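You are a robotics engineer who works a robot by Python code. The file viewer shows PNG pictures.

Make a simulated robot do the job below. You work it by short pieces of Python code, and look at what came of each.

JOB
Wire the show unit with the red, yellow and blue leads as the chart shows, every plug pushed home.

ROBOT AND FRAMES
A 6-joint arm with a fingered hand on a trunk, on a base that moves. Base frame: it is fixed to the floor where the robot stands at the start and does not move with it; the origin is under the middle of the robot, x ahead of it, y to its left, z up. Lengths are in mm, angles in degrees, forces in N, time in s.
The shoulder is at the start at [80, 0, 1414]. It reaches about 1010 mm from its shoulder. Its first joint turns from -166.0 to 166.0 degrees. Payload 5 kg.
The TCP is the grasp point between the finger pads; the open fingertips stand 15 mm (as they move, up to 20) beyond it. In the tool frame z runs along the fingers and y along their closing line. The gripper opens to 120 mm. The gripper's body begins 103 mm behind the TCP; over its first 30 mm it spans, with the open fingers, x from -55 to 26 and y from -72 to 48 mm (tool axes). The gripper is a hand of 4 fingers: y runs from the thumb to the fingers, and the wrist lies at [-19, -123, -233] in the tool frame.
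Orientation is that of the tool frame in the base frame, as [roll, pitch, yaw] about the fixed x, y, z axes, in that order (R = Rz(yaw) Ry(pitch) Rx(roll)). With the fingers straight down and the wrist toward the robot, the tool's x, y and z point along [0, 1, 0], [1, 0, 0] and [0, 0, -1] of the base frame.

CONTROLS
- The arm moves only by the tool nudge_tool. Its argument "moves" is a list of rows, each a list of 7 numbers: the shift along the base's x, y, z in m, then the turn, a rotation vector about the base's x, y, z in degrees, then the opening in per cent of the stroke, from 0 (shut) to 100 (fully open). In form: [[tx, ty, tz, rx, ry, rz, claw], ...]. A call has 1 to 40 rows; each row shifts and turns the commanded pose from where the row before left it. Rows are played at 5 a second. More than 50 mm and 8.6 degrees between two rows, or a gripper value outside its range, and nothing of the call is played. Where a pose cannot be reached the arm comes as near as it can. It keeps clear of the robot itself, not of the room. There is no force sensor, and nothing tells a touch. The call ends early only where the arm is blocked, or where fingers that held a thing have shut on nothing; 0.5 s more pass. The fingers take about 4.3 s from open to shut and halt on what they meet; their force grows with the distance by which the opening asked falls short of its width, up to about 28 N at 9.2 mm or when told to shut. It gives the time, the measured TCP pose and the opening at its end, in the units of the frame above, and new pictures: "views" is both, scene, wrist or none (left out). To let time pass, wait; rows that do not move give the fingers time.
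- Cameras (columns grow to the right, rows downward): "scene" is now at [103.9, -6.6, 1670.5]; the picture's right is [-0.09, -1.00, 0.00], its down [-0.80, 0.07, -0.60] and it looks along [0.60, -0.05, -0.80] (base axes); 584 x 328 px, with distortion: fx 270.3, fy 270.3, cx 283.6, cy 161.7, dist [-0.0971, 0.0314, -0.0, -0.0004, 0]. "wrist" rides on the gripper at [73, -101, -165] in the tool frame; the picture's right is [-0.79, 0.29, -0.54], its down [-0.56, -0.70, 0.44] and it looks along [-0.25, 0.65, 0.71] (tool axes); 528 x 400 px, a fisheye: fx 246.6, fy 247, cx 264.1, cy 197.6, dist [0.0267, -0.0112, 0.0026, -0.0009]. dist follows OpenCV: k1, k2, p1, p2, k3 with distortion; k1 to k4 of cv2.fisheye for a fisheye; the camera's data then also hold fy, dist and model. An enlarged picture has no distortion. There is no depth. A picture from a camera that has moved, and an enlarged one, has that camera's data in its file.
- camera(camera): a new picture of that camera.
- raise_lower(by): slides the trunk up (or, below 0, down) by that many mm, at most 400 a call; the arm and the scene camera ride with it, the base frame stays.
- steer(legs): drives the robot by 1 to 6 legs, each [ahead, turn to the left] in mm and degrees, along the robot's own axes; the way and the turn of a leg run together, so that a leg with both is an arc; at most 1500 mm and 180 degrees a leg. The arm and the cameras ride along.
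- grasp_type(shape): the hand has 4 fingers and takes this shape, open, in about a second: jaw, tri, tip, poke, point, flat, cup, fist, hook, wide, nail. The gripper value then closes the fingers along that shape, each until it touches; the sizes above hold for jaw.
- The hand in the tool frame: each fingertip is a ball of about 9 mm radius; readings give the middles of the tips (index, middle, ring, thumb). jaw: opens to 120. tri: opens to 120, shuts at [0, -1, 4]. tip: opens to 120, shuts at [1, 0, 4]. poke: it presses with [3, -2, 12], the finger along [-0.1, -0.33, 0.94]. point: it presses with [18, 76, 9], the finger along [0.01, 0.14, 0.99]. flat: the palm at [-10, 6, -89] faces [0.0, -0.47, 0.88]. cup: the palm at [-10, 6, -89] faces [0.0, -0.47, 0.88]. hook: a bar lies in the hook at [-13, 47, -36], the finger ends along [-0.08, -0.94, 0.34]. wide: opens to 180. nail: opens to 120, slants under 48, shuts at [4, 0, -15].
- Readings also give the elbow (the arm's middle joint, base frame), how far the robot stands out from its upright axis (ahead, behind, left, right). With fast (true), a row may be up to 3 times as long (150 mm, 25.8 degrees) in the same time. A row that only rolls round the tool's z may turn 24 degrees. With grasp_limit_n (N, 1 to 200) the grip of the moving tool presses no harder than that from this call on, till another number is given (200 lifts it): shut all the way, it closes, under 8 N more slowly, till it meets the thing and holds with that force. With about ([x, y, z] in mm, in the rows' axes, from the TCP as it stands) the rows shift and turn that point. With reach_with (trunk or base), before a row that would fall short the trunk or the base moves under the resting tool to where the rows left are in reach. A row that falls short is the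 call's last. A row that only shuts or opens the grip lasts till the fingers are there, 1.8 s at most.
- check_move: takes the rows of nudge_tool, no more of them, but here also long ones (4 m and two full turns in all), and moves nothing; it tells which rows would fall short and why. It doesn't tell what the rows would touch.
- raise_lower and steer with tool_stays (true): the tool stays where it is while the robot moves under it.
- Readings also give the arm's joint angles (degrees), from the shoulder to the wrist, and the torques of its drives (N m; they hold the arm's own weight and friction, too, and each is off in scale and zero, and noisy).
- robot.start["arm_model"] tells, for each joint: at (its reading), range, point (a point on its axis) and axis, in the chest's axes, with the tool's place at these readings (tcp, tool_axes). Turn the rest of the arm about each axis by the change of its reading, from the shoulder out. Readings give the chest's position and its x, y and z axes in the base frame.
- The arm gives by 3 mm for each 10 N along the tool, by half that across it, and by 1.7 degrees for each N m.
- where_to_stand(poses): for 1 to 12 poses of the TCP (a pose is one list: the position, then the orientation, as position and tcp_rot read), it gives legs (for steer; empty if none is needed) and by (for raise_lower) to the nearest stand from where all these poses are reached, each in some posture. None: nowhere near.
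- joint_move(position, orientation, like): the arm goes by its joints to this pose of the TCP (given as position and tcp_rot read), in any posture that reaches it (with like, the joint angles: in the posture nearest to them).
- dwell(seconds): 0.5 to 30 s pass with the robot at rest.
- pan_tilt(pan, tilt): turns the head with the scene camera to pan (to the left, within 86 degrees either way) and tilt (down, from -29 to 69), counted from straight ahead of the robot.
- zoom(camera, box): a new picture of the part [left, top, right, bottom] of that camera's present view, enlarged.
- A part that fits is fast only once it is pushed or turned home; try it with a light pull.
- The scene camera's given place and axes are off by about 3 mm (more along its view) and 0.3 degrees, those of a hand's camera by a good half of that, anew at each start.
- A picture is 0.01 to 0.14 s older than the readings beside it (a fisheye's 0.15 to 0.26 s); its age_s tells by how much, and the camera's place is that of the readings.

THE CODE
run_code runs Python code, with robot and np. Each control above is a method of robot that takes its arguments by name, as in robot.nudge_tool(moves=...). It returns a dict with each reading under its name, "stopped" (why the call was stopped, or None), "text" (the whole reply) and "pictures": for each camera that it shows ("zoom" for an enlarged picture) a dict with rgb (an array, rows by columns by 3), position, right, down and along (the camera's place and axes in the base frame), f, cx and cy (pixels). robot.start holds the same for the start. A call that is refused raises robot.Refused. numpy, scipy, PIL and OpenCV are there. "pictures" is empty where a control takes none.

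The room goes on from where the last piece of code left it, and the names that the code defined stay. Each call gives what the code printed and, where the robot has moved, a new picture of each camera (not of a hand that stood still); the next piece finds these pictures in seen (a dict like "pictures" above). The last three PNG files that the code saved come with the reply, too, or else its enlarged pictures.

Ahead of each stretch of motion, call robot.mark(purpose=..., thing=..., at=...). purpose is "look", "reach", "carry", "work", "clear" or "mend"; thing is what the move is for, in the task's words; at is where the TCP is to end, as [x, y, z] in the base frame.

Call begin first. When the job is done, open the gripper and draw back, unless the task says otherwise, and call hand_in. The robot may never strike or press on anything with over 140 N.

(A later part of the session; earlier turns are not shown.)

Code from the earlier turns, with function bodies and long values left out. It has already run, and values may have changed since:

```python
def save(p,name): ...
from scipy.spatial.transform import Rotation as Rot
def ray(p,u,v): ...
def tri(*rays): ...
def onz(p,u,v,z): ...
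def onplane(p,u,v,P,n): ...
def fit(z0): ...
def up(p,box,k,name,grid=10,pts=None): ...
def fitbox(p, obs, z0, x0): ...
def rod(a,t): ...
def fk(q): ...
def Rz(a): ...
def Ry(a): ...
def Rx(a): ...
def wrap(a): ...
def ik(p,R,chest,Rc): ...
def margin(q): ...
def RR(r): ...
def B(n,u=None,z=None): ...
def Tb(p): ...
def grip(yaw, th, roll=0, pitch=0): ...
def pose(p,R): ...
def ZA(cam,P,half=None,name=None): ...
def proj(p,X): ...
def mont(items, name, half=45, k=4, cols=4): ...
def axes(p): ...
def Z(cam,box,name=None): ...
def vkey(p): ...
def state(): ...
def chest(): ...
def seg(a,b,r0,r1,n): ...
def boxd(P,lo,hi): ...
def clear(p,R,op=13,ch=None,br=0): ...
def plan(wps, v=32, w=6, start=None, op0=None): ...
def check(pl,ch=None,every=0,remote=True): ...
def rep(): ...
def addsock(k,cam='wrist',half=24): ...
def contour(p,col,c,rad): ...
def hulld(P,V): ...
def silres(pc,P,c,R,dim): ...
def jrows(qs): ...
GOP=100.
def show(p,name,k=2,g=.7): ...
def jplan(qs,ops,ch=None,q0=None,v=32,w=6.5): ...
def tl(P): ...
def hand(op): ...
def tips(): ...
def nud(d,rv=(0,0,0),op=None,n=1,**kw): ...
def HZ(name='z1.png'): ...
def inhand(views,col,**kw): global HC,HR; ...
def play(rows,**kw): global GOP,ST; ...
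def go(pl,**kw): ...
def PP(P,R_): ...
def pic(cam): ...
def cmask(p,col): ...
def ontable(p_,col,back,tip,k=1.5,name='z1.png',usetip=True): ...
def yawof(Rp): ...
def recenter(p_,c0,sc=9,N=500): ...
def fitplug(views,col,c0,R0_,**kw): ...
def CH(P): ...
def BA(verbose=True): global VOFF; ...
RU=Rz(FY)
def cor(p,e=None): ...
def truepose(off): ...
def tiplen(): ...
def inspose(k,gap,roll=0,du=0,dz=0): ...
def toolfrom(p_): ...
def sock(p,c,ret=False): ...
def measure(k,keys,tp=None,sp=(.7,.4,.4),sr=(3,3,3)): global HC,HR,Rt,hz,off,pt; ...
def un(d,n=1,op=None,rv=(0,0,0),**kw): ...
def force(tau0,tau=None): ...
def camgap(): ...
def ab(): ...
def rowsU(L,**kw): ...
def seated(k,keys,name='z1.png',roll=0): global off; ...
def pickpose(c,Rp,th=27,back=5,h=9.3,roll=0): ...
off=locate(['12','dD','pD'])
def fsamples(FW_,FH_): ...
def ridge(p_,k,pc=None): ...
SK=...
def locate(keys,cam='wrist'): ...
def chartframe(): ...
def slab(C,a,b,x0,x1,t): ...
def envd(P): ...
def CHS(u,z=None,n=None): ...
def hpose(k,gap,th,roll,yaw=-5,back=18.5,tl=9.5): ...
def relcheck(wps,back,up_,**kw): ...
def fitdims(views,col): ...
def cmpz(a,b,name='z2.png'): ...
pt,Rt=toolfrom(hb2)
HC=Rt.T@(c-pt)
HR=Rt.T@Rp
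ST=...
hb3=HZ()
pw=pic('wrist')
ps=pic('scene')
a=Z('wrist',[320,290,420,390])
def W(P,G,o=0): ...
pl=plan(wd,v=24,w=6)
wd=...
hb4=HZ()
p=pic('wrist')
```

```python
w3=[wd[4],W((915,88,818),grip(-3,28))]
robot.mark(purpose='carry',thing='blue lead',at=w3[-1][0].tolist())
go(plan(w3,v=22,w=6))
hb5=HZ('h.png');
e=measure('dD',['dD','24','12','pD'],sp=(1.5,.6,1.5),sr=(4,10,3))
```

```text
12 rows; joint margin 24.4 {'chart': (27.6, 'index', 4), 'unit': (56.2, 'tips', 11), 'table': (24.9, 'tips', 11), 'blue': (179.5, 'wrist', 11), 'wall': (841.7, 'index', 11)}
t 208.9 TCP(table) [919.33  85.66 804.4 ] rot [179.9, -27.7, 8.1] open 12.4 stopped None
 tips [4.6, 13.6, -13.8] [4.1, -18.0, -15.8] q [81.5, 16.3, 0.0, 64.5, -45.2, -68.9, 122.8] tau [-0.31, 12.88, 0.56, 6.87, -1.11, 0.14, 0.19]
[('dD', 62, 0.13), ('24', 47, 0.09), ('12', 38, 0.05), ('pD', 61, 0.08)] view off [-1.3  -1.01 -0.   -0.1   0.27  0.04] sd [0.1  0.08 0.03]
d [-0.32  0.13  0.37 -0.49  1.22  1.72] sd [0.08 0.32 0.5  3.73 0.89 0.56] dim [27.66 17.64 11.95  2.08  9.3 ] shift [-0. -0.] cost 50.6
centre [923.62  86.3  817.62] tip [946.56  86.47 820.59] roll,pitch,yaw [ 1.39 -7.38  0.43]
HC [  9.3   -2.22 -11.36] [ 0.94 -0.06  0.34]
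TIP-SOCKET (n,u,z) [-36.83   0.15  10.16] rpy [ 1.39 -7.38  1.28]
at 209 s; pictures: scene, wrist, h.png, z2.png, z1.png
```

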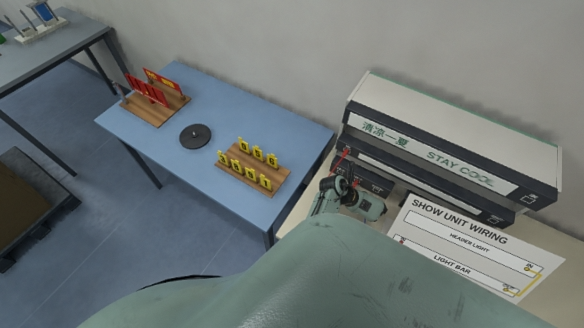

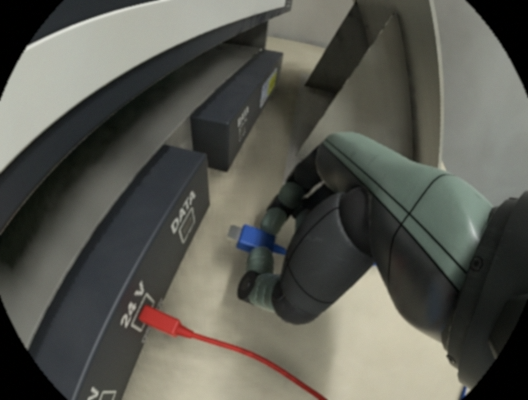

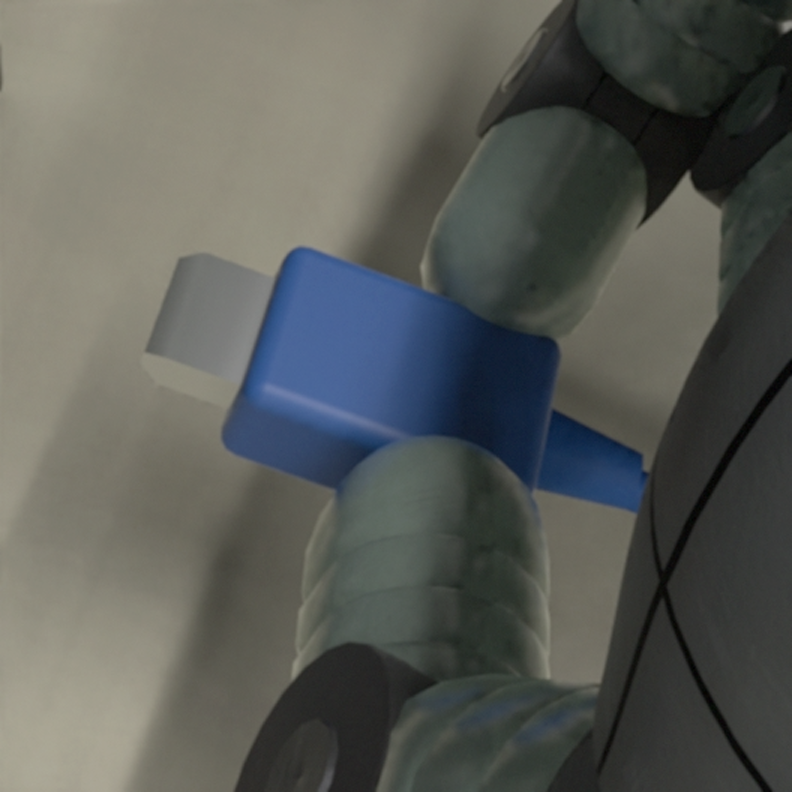

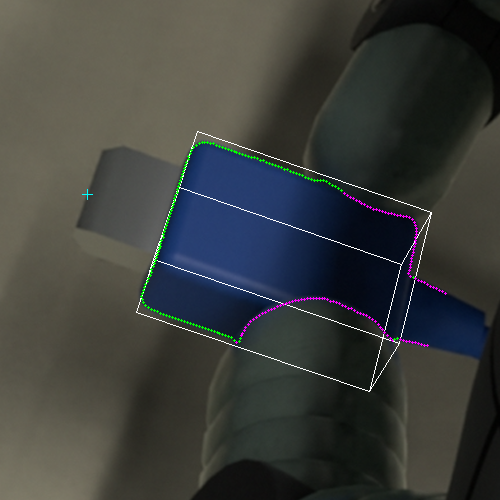

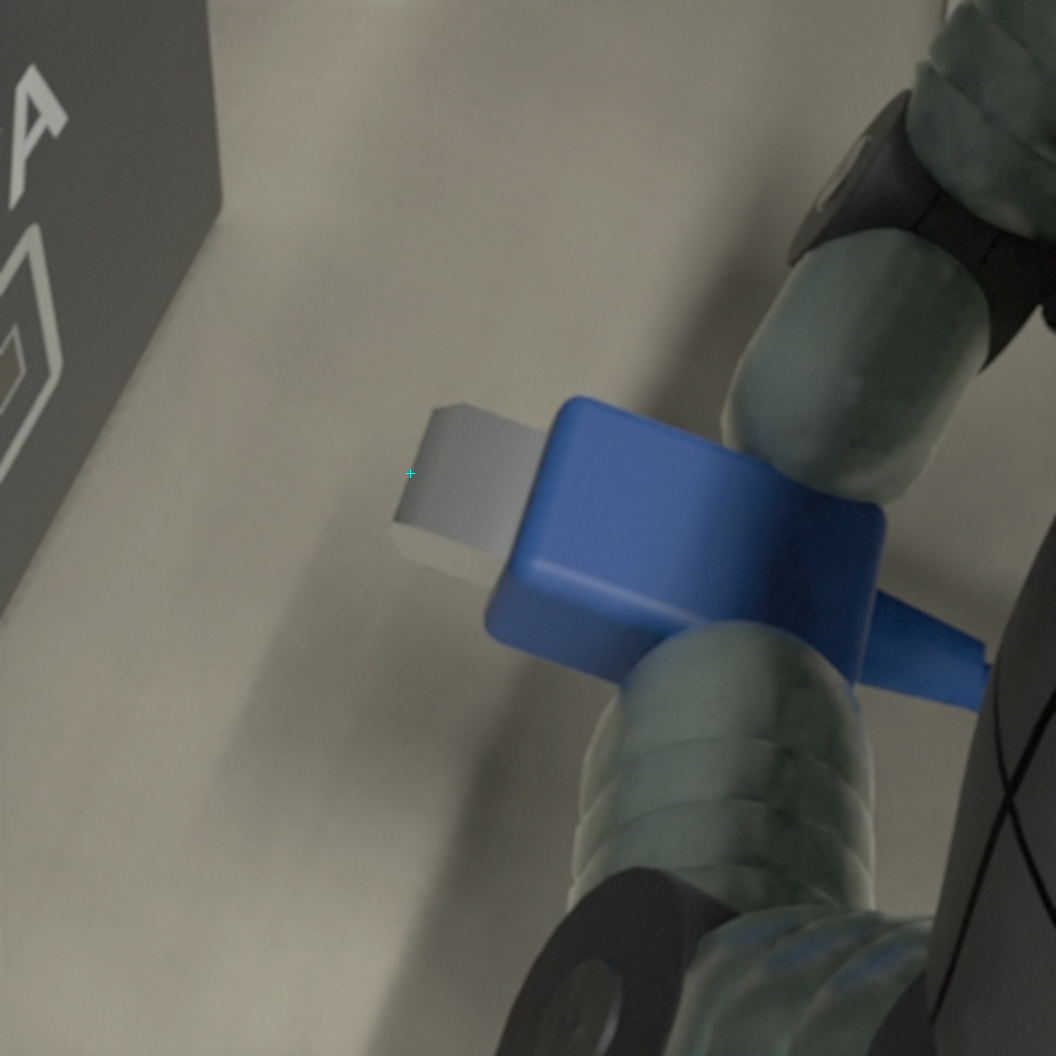

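```python
print('camgap',camgap())
a=ZA('wrist',SK['dD'],24);show(a,'sock.png',1.5)
def tippose(k,gap,pitch,du=0,dz=0,roll=0):
    Rp_=RU@Rx(roll)@Ry(pitch);R_=Rp_@HR.T
    tip_t=HC+HR[:,0]*tiplen()
    return SK[k]+RU@np.array([-gap,du,dz])-R_@tip_t,R_
# express the target relative to the visually measured tool pose
def rel(P,R_):
    p0,R0_=state();dR=R_@Rt.T
    return p0+(P-pt),Rot.from_matrix(dR@R0_).as_matrix()
P,R_=rel(*tippose('dD',9,-7,roll=1))
print(Tb(P),Rot.from_matrix(R_).as_euler('xyz',degrees=True))
robot.mark(purpose='carry',thing='blue plug into the driver DATA socket',at=P.tolist())
go(plan([(P,R_,0)],v=10,w=3))
e=measure('dD',['dD','24','pD'],sp=(.7,.5,.7),sr=(3,3,3));print('camgap',camgap())
```

```text
camgap 71.12908057630003
[946.99  85.64 794.43] [179.45 -27.34   6.85]
5 rows; joint margin 44.4 {'chart': (33.7, 'curl', 4), 'unit': (24.5, 'cam', 4), 'table': (16.6, 'tips', 4), 'blue': (171.4, 'wrist', 4), 'wall': (841.7, 'index', 0)}
t 210.3 TCP(table) [946.58  85.35 792.7 ] rot [179.6, -27.2, 6.8] open 13.0 stopped None
 tips [4.6, 13.6, -13.8] [4.1, -19.0, -16.5] q [81.6, 22.9, 0.0, 52.5, -47.0, -66.4, 127.6] tau [0.76, 14.34, 0.32, 6.75, -1.05, 0.24, 0.06]
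[('dD', 61, 0.03), ('24', 45, 0.06), ('pD', 58, 0.04)] view off [-1.41  0.13 -0.83 -0.06  0.27  0.06] sd [0.11 0.11 0.04]
d [-0.12  0.28 -0.27  0.17 -0.44 -0.77] sd [0.09 0.26 0.4  2.78 0.86 0.58] dim [27.66 17.64 11.95  2.08  9.3 ] shift [-0. -0.] cost 53.4
centre [951.17  87.19 806.31] tip [974.09  86.52 809.28] roll,pitch,yaw [ 1.31 -7.39 -1.67]
HC [  9.08  -2.5  -11.16] [ 0.94 -0.05  0.34]
TIP-SOCKET (n,u,z) [-9.3   0.61 -1.15] rpy [ 1.31 -7.39 -0.82]
camgap 39.71970210325023
at 210 s; pictures: scene, wrist, sock.png, z2.png, z1.png
```

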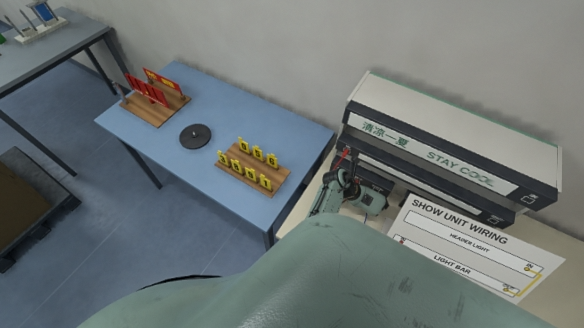

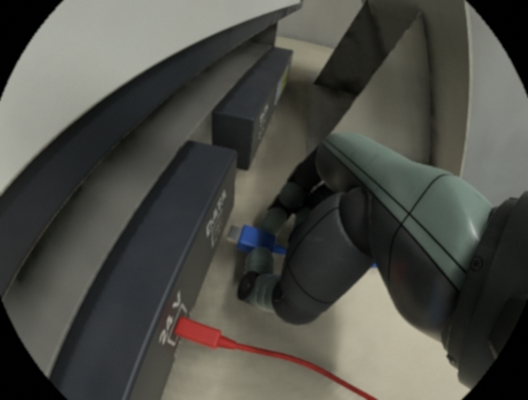

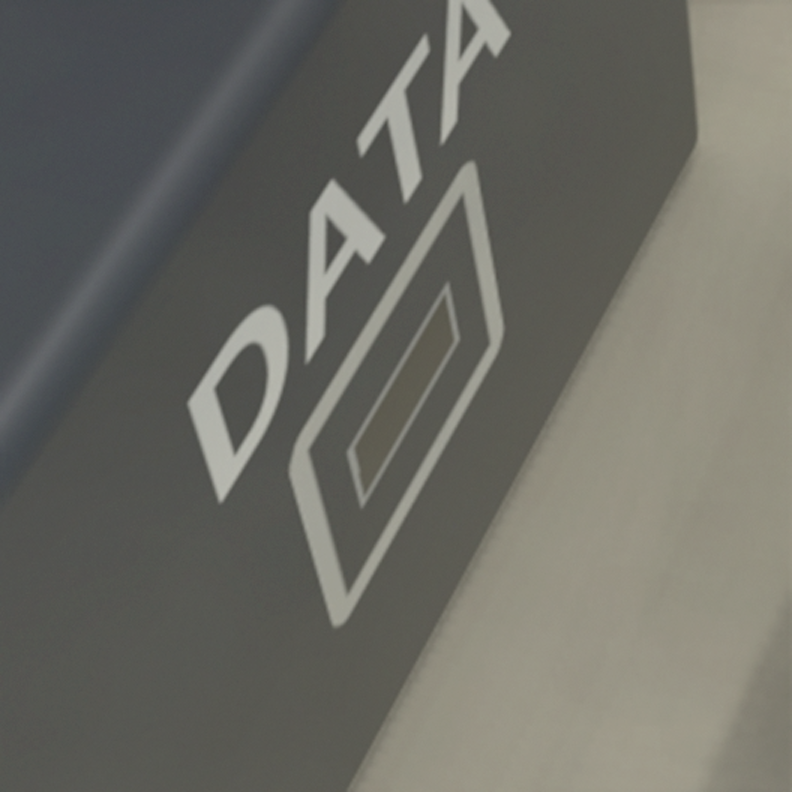

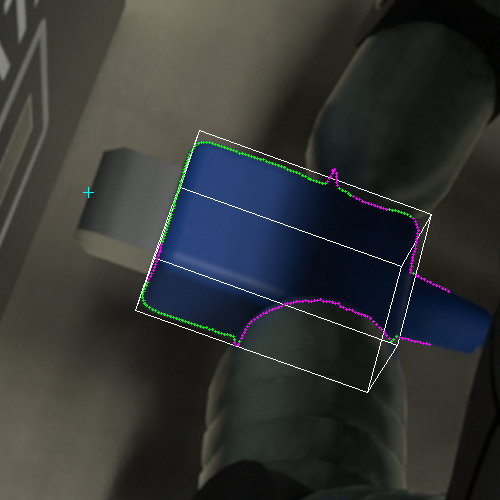

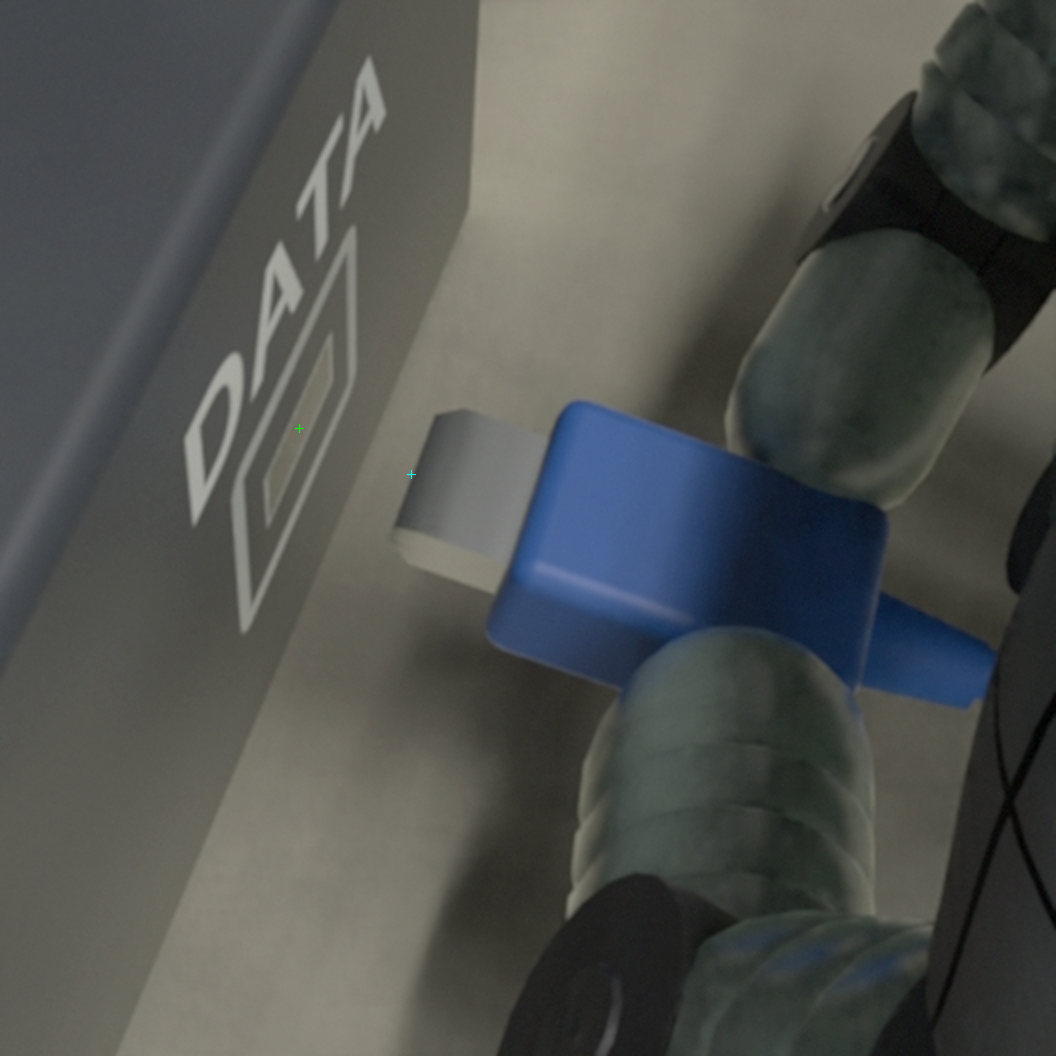

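```python
pc=cor(hz)
for q in [(263,481),(332,333),(333,381),(268,529)]:
    X=onplane(pc,(q[0]-.5)/2,(q[1]-.5)/2,SK['dD'],RU[:,0]);print(((X-SK['dD'])@RU).round(2))
c=pt+Rt@HC;Rp=Rt@HR
for q,zz in [((396,526),.7),((436,415),.7),((464,409),2.25),((391,539),-.7),((408,563),-2.25),((505,560),2.25),((495,594),-2.25),((546,435),2.25)]:
    X=onplane(pc,(q[0]-.5)/2,(q[1]-.5)/2,c+Rp[:,2]*zz,Rp[:,2]);print(q,((X-c)@Rp).round(2))
a=Z('wrist',[205,200,265,260]);show(a,'z1.png',2)
```

```text
[0.   7.33 3.37]
[-0.   -7.54  2.59]
[-0.   -7.61 -4.02]
[ 0.    6.88 -4.01]
(396, 526) [22.62  5.23  0.7 ]
(436, 415) [23.08 -5.38  0.7 ]
(464, 409) [21.14 -5.74  2.25]
(391, 539) [22.69  5.59 -0.7 ]
(408, 563) [20.9   6.12 -2.25]
(505, 560) [14.01  5.76  2.25]
(495, 594) [13.88  6.11 -2.25]
(546, 435) [14.45 -6.05  2.25]
at 210 s; pictures: z1.png
```

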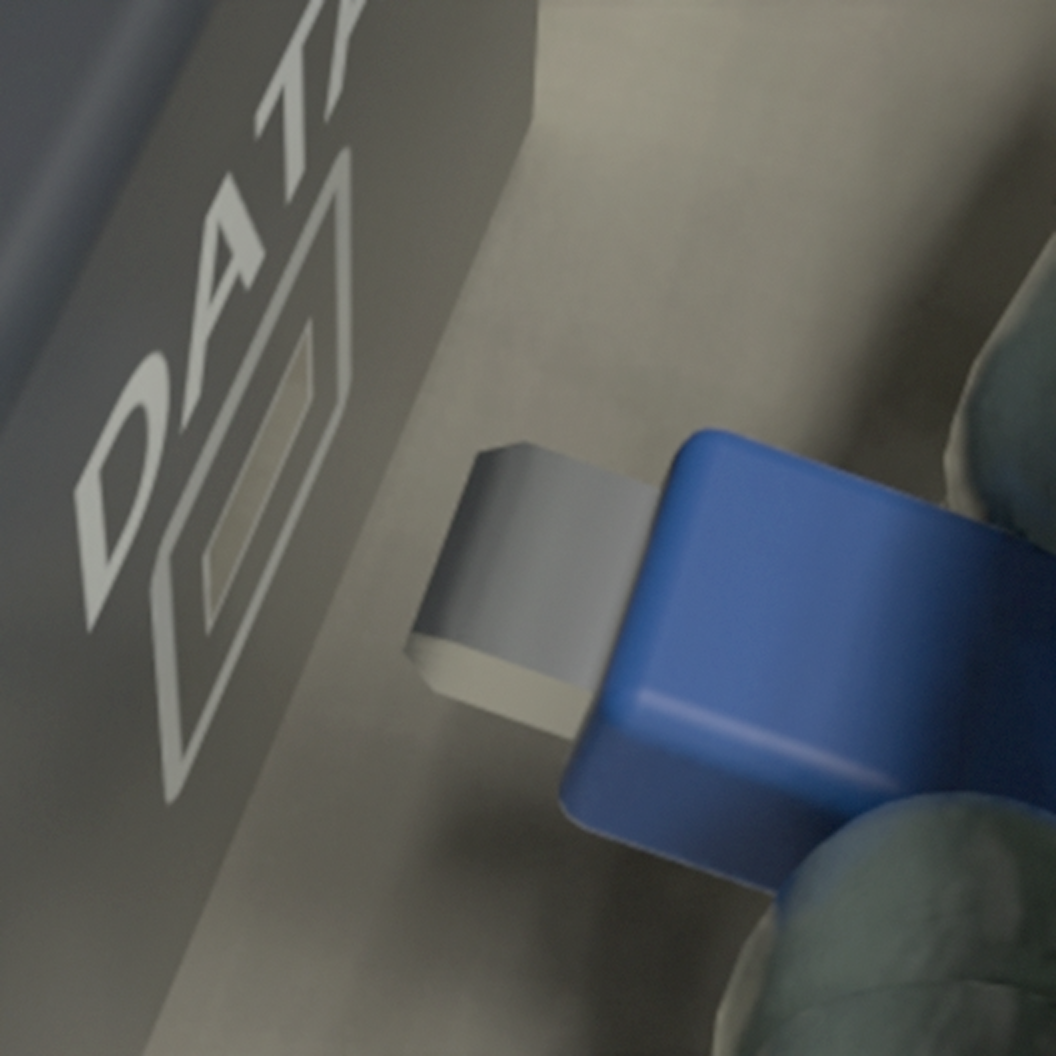

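```python
tau0=np.array(ST['joint torques'])
robot.mark(purpose='work',thing='blue plug into the driver DATA socket',at=(state()[0]+RU@np.array([18.5,-.5,4.8])).tolist())
rowsU([(4,-.5,1.3),(4,0,0),(3,0,.3),(1.2,0,1.2),(.8,0,1.2),(.5,0,.8)])
print(force(tau0))
e=measure('dD',['dD','24','pD'],sp=(.7,.5,.7),sr=(3,6,3));print('camgap',camgap())
```

```text
t 212.0 TCP(table) [959.41  84.28 797.8 ] rot [179.5, -27.4, 6.7] open 13.0 stopped None
 tips [4.6, 13.6, -13.8] [4.1, -19.0, -16.5] q [81.8, 25.2, 0.0, 49.6, -47.2, -65.8, 127.9] tau [0.57, 15.69, 0.29, 6.61, -1.21, 0.47, 0.27]
[ 1.23 -0.17  0.28]
[('dD', 50, 0.21), ('24', 50, 0.16), ('pD', 51, 0.13)] view off [-1.53  1.17  1.83 -0.01  0.22  0.09] sd [0.15 0.18 0.06]
d [-2.33 -0.38 -1.08  2.82  2.31  2.21] sd [0.07 0.25 0.38 2.49 0.98 0.64] dim [27.66 17.64 11.95  2.08  9.3 ] shift [-0.01 -0.  ] cost 54.8
centre [962.55  85.64 809.92] tip [985.58  85.91 812.02] roll,pitch,yaw [ 3.84 -5.22  0.67]
HC [  6.54  -2.04 -10.92] [ 0.92 -0.09  0.37]
TIP-SOCKET (n,u,z) [2.2  0.17 1.6 ] rpy [ 3.84 -5.22  1.53]
camgap 26.28595911506582
at 212 s; pictures: scene, wrist, z2.png, z1.png
```

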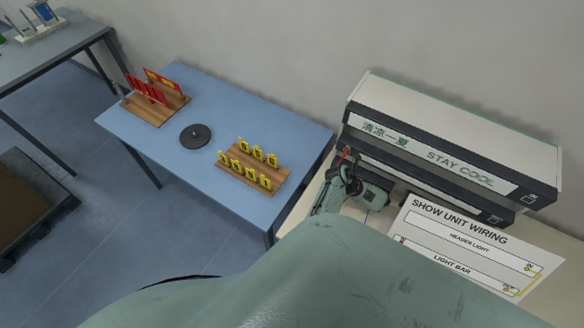

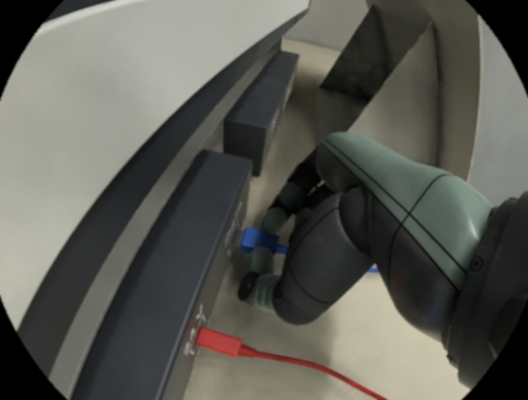

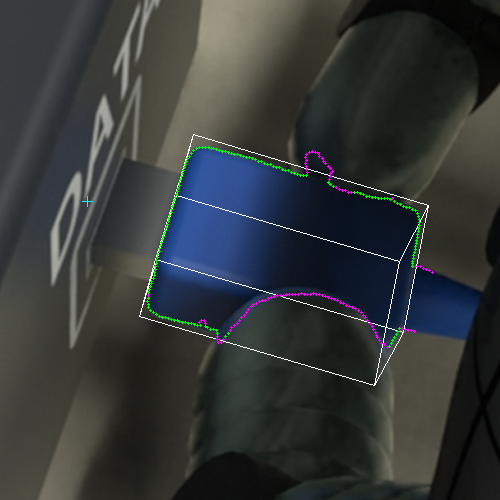

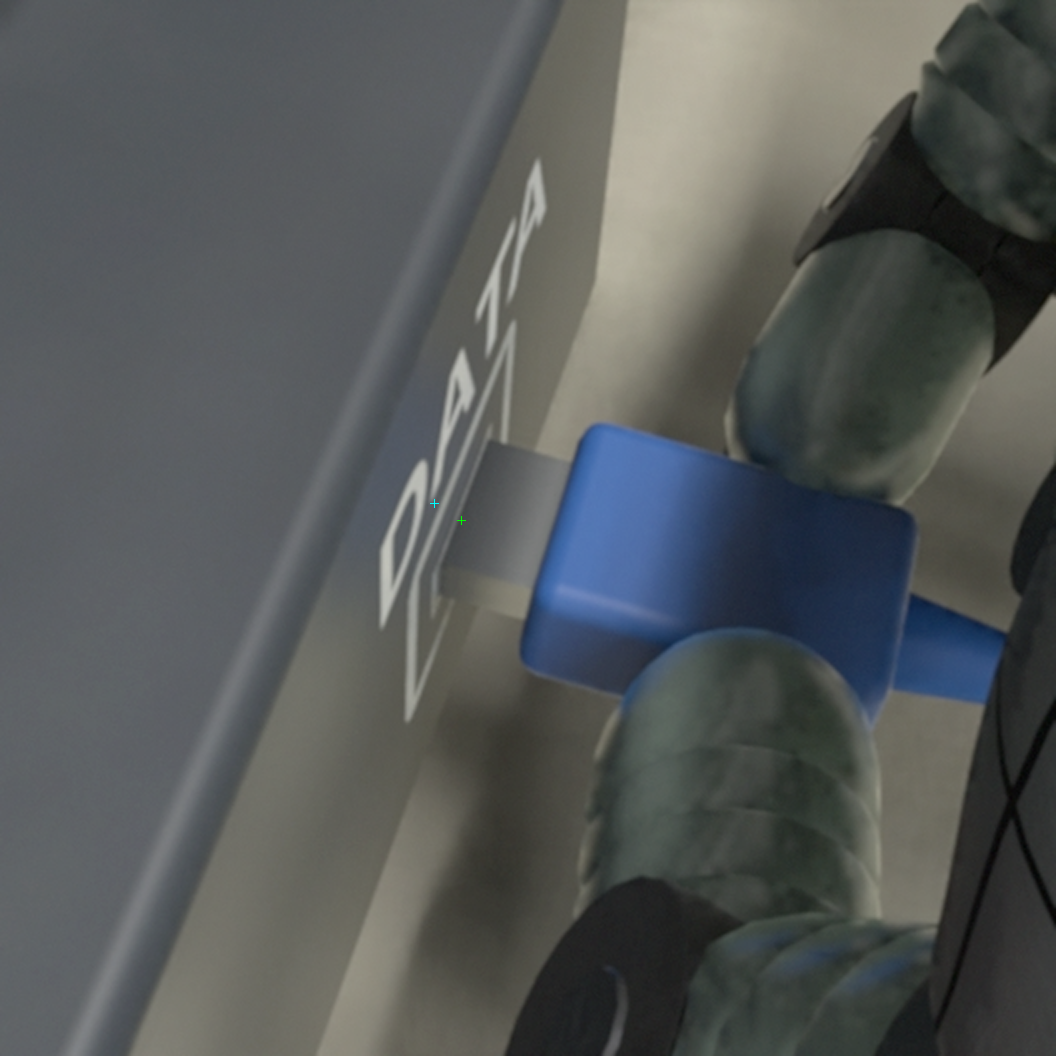

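```python
rowsU([(0,0,0),(0,0,0),(0,0,0),(1.5,.3,0),(2,.3,0),(2,.3,0),(1.5,0,0)],grasp_limit_n=24)
print(force(tau0))
e=measure('dD',['dD','24','pD'],sp=(.7,.5,.7),sr=(3,6,3));print('camgap',camgap())
```

```text
t 213.9 TCP(table) [963.27  84.25 797.5 ] rot [179.7, -27.3, 6.8] open 11.2 stopped None
 tips [9.3, 14.0, -13.5] [1.7, -16.9, -17.1] q [81.8, 26.1, 0.0, 48.0, -47.4, -65.3, 128.5] tau [0.2, 17.18, 0.65, 6.92, -1.38, 1.1, 0.32]
[ 4.33 -0.21 -0.44]
[('dD', 50, 0.07), ('24', 51, 0.1), ('pD', 44, 0.09)] view off [-0.98  0.3   0.88  0.03  0.27  0.15] sd [0.15 0.23 0.07]
d [-1.45 -0.62  0.39 -0.63  0.6   0.11] sd [0.08 0.28 0.39 2.62 0.72 0.54] dim [27.66 17.64 11.95  2.08  9.3 ] shift [-0.01  0.01] cost 58.1
centre [964.88  85.93 809.92] tip [987.94  86.24 811.77] roll,pitch,yaw [ 3.23 -4.6   0.76]
HC [  5.38  -1.26 -11.75] [ 0.92 -0.09  0.38]
TIP-SOCKET (n,u,z) [4.55 0.53 1.35] rpy [ 3.23 -4.6   1.61]
camgap 22.297096896610242
at 214 s; pictures: scene, wrist, z2.png, z1.png
```

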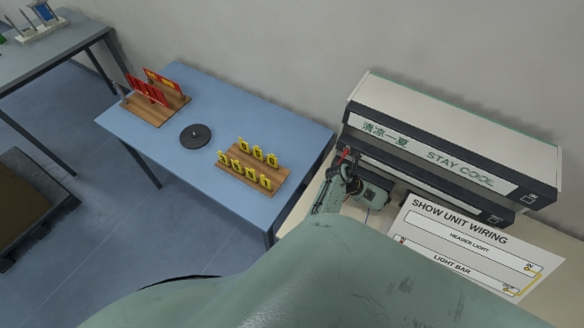

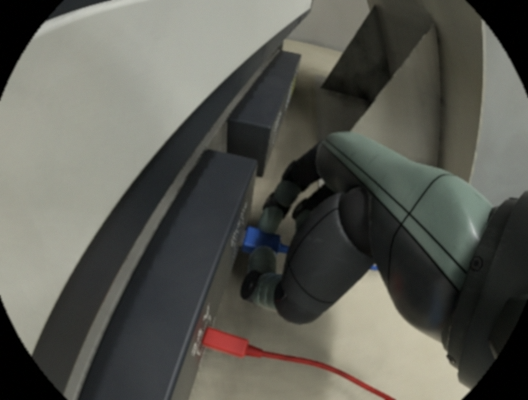

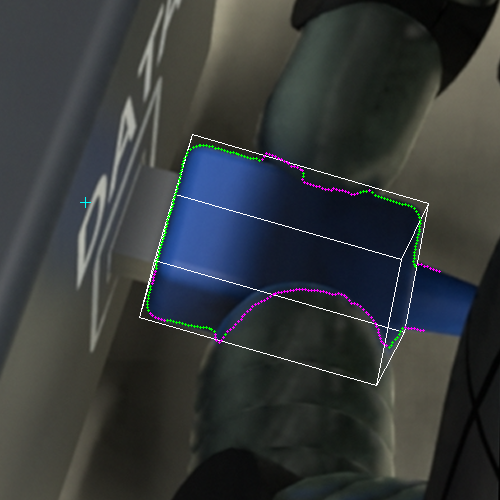

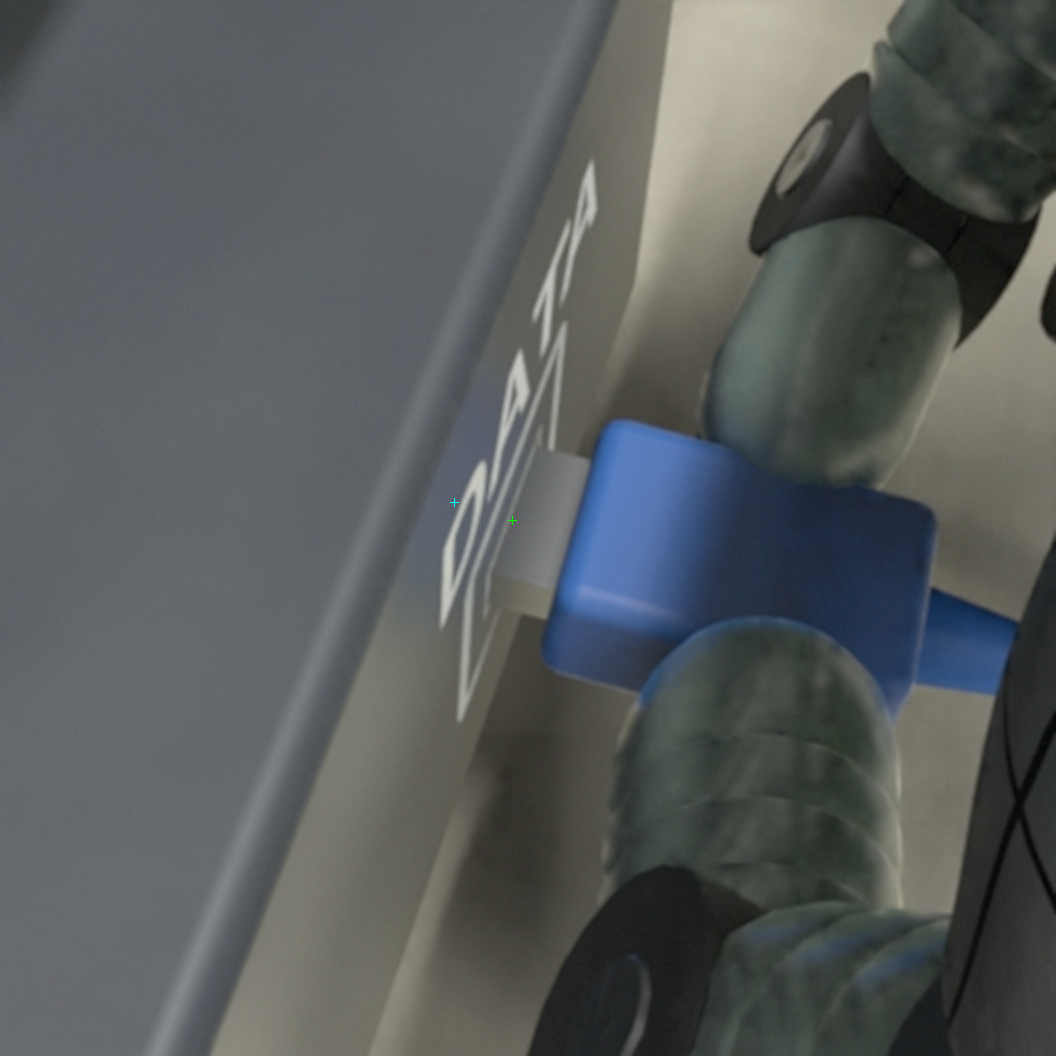

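```python
def rowsUR(L,**kw):
    # (dn,du,dz,lean back in degrees)
    return play([[*(RU@np.array(d[:3],float)/1000),*(-RU[:,1]*d[3]),GOP] for d in L],about=ab(),**kw)
rowsUR([(2,.3,.5,.6),(2,.3,.5,.6),(2,.3,0,.4),(2,0,0,0),(1.5,0,0,0)])
print(force(tau0))
a=Z('wrist',[205,190,305,290]);show(a,'z1.png',2)
pt,Rt=toolfrom(dict(a,off=off));print(camgap())
```

```text
t 215.7 TCP(table) [971.05  85.49 798.3 ] rot [179.3, -29.1, 7.0] open 11.6 stopped None
 tips [9.3, 14.0, -13.5] [1.0, -16.6, -17.9] q [81.7, 26.9, 0.0, 46.0, -49.1, -63.5, 131.0] tau [-0.91, 21.26, 0.64, 9.25, -1.52, 3.16, 0.47]
[14.22  0.73 -3.24]
22.073241893288483
at 216 s; pictures: scene, wrist, z1.png
```

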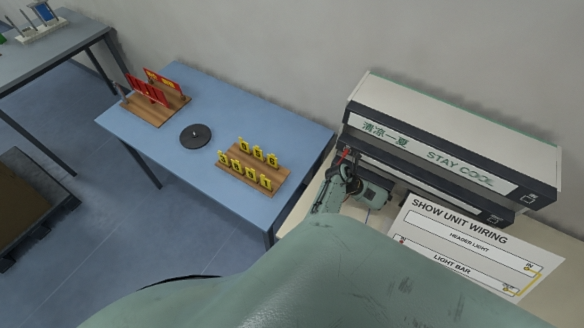

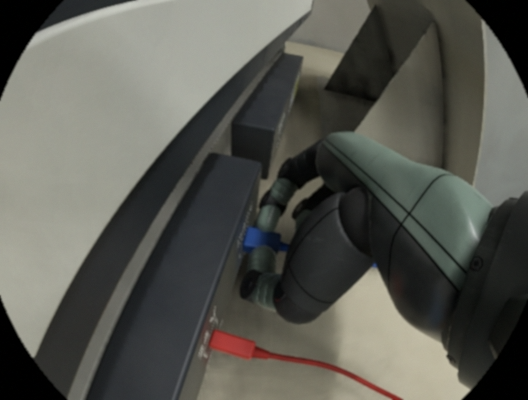

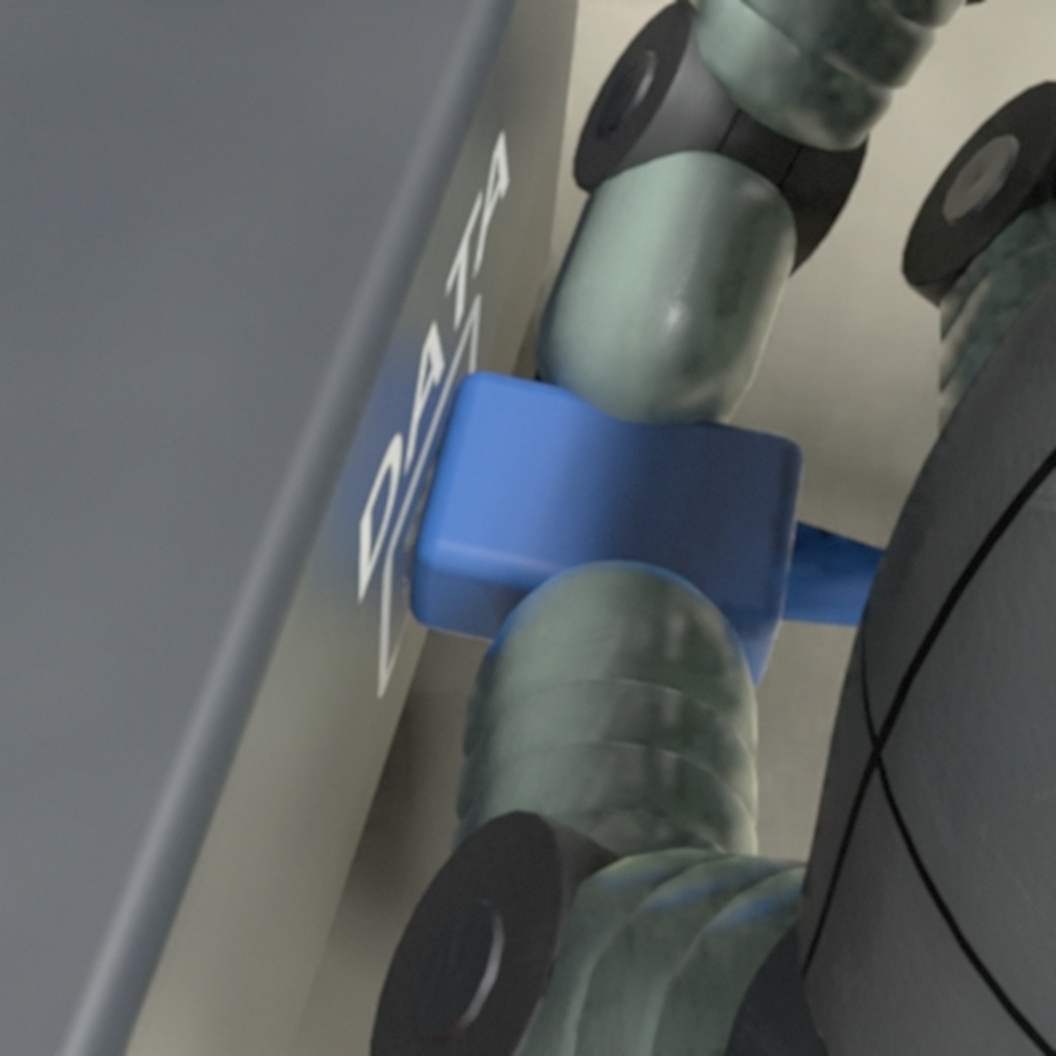

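```python
a0=Z('wrist',[222,210,282,270]);show(a0,'z2.png',2)
rowsU([(1.3,0,0),(1.2,0,0)]);print(force(tau0))
a1_=Z('wrist',[222,210,282,270]);show(a1_,'z1.png',2)
```

```text
t 216.4 TCP(table) [971.86  85.43 798.1 ] rot [179.3, -29.2, 6.8] open 12.3 stopped None
 tips [9.2, 12.9, -14.7] [-0.6, -16.6, -18.4] q [81.8, 27.3, 0.0, 45.1, -49.2, -63.3, 131.5] tau [-1.21, 21.38, 0.68, 8.87, -1.47, 3.68, 0.42]
[17.13  0.6  -5.76]
at 216 s; pictures: scene, wrist, z2.png, z1.png
```

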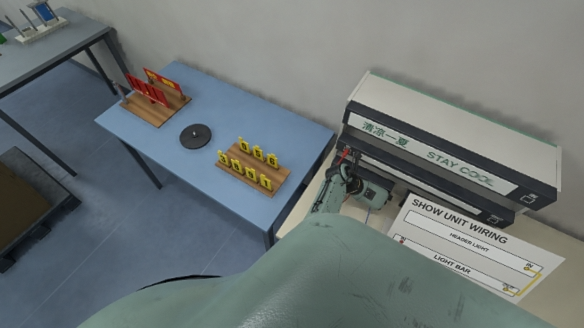

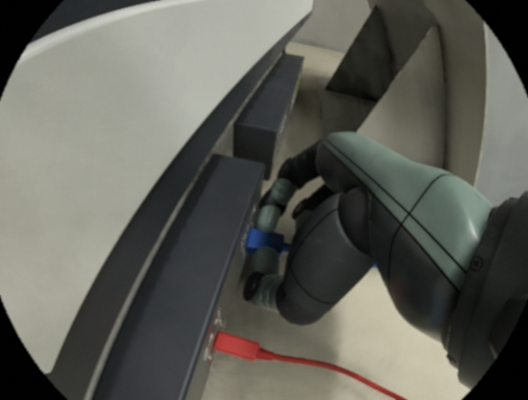

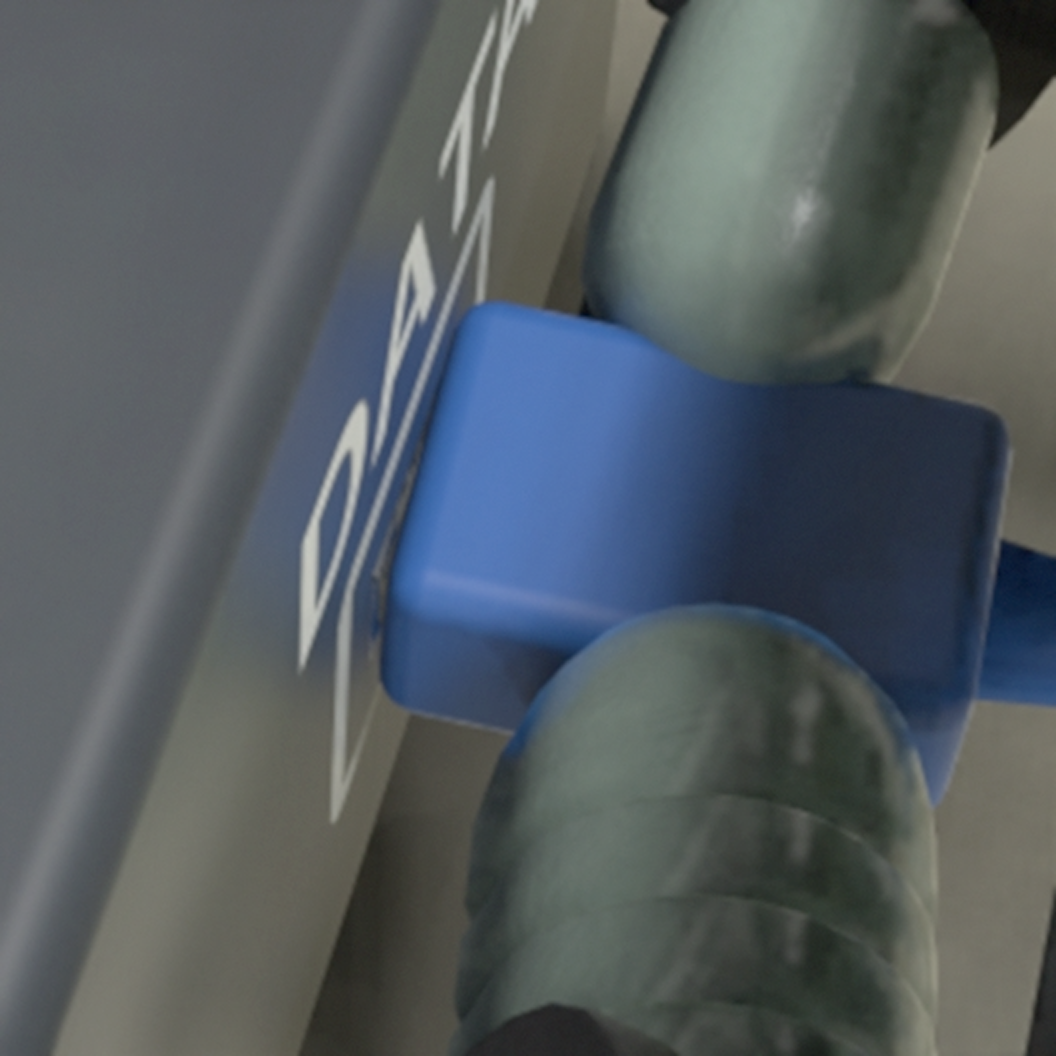

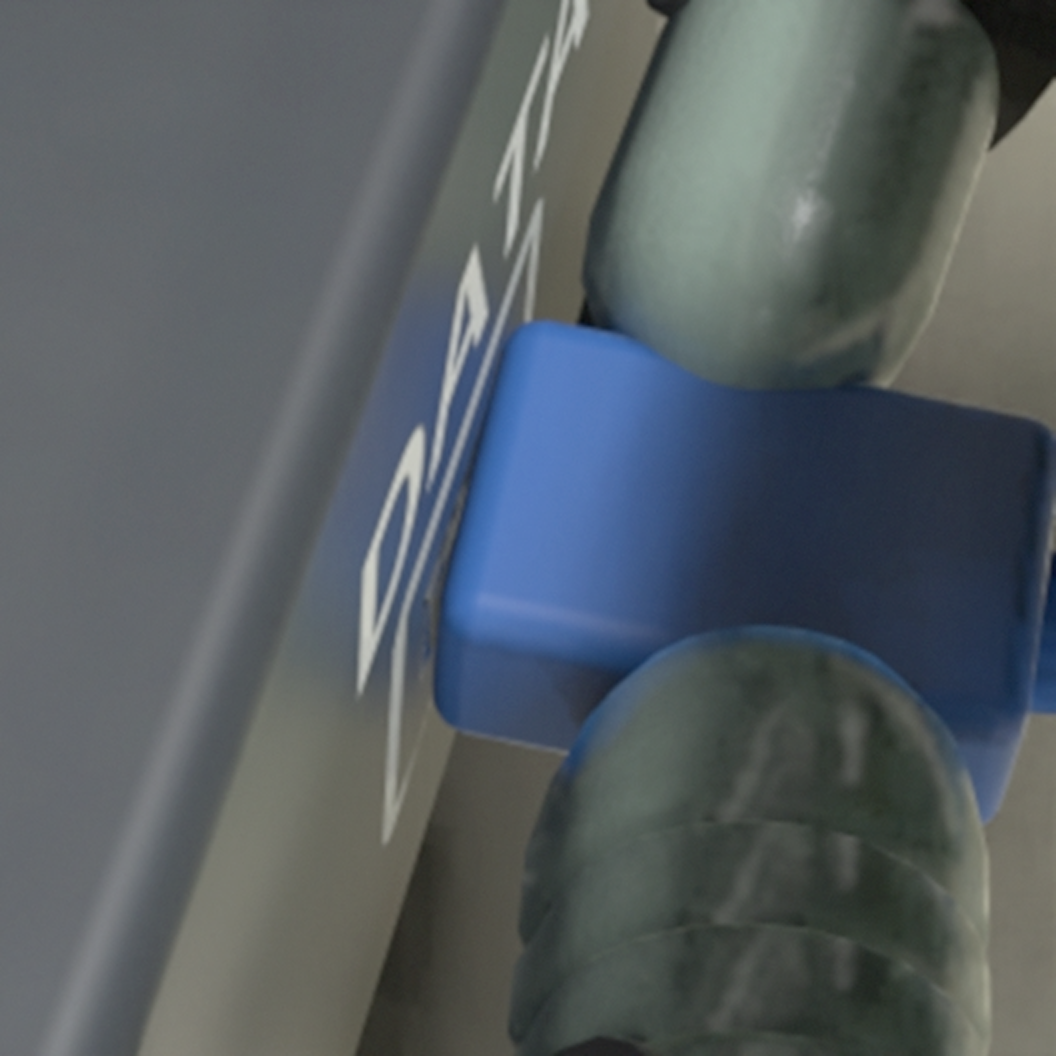

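```python
rowsU([(0,1.3,.5),(0,1.3,.5)]);print(force(tau0))
a1_=Z('wrist',[224,210,284,270]);show(a1_,'z1.png',2)
```

```text
t 217.0 TCP(table) [971.99  85.61 798.4 ] rot [179.3, -29.1, 6.7] open 11.6 stopped None
 tips [8.6, 14.0, -14.1] [-0.6, -16.6, -18.4] q [81.7, 27.4, 0.0, 45.1, -49.2, -63.6, 131.5] tau [-2.49, 22.43, 0.73, 10.4, -1.55, 3.99, 0.34]
[16.6   2.74 -3.02]
at 217 s; pictures: scene, wrist, z1.png
```

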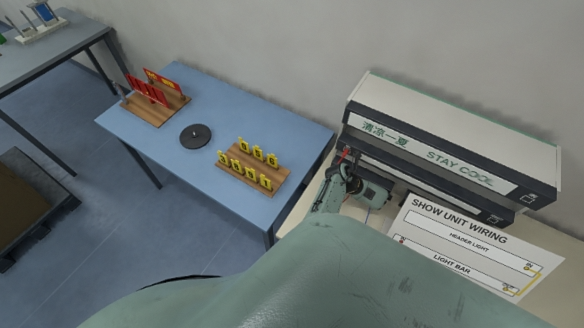

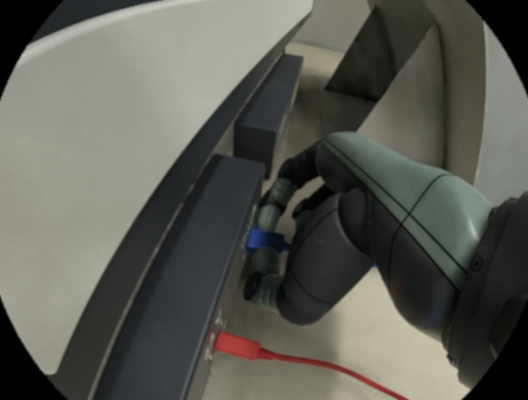

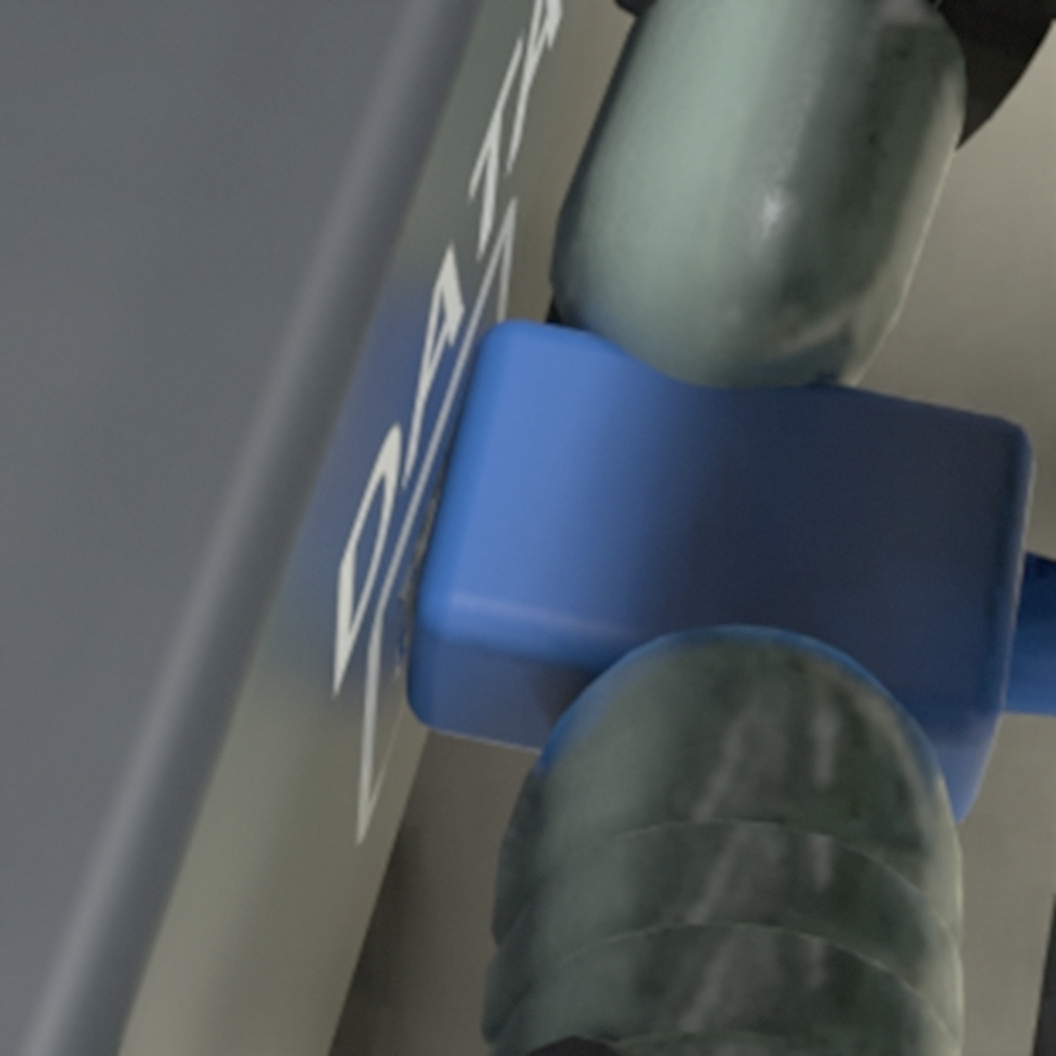

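```python
rowsU([(-3,-.7,0),(-3,-.7,0),(-3,-.6,0),(-2,0,0)]);print(force(tau0))
a1_=Z('wrist',[218,208,278,268]);show(a1_,'z1.png',2)
```

```text
t 218.2 TCP(table) [970.38  86.23 799.6 ] rot [179.5, -29.1, 7.1] open 10.6 stopped None
 tips [8.6, 14.0, -14.1] [1.9, -17.2, -17.6] q [81.6, 26.1, 0.0, 47.6, -48.7, -64.0, 130.4] tau [-0.7, 16.26, 0.52, 7.15, -0.97, 0.3, 0.01]
[-1.74  2.54  2.99]
at 218 s; pictures: scene, wrist, z1.png
```

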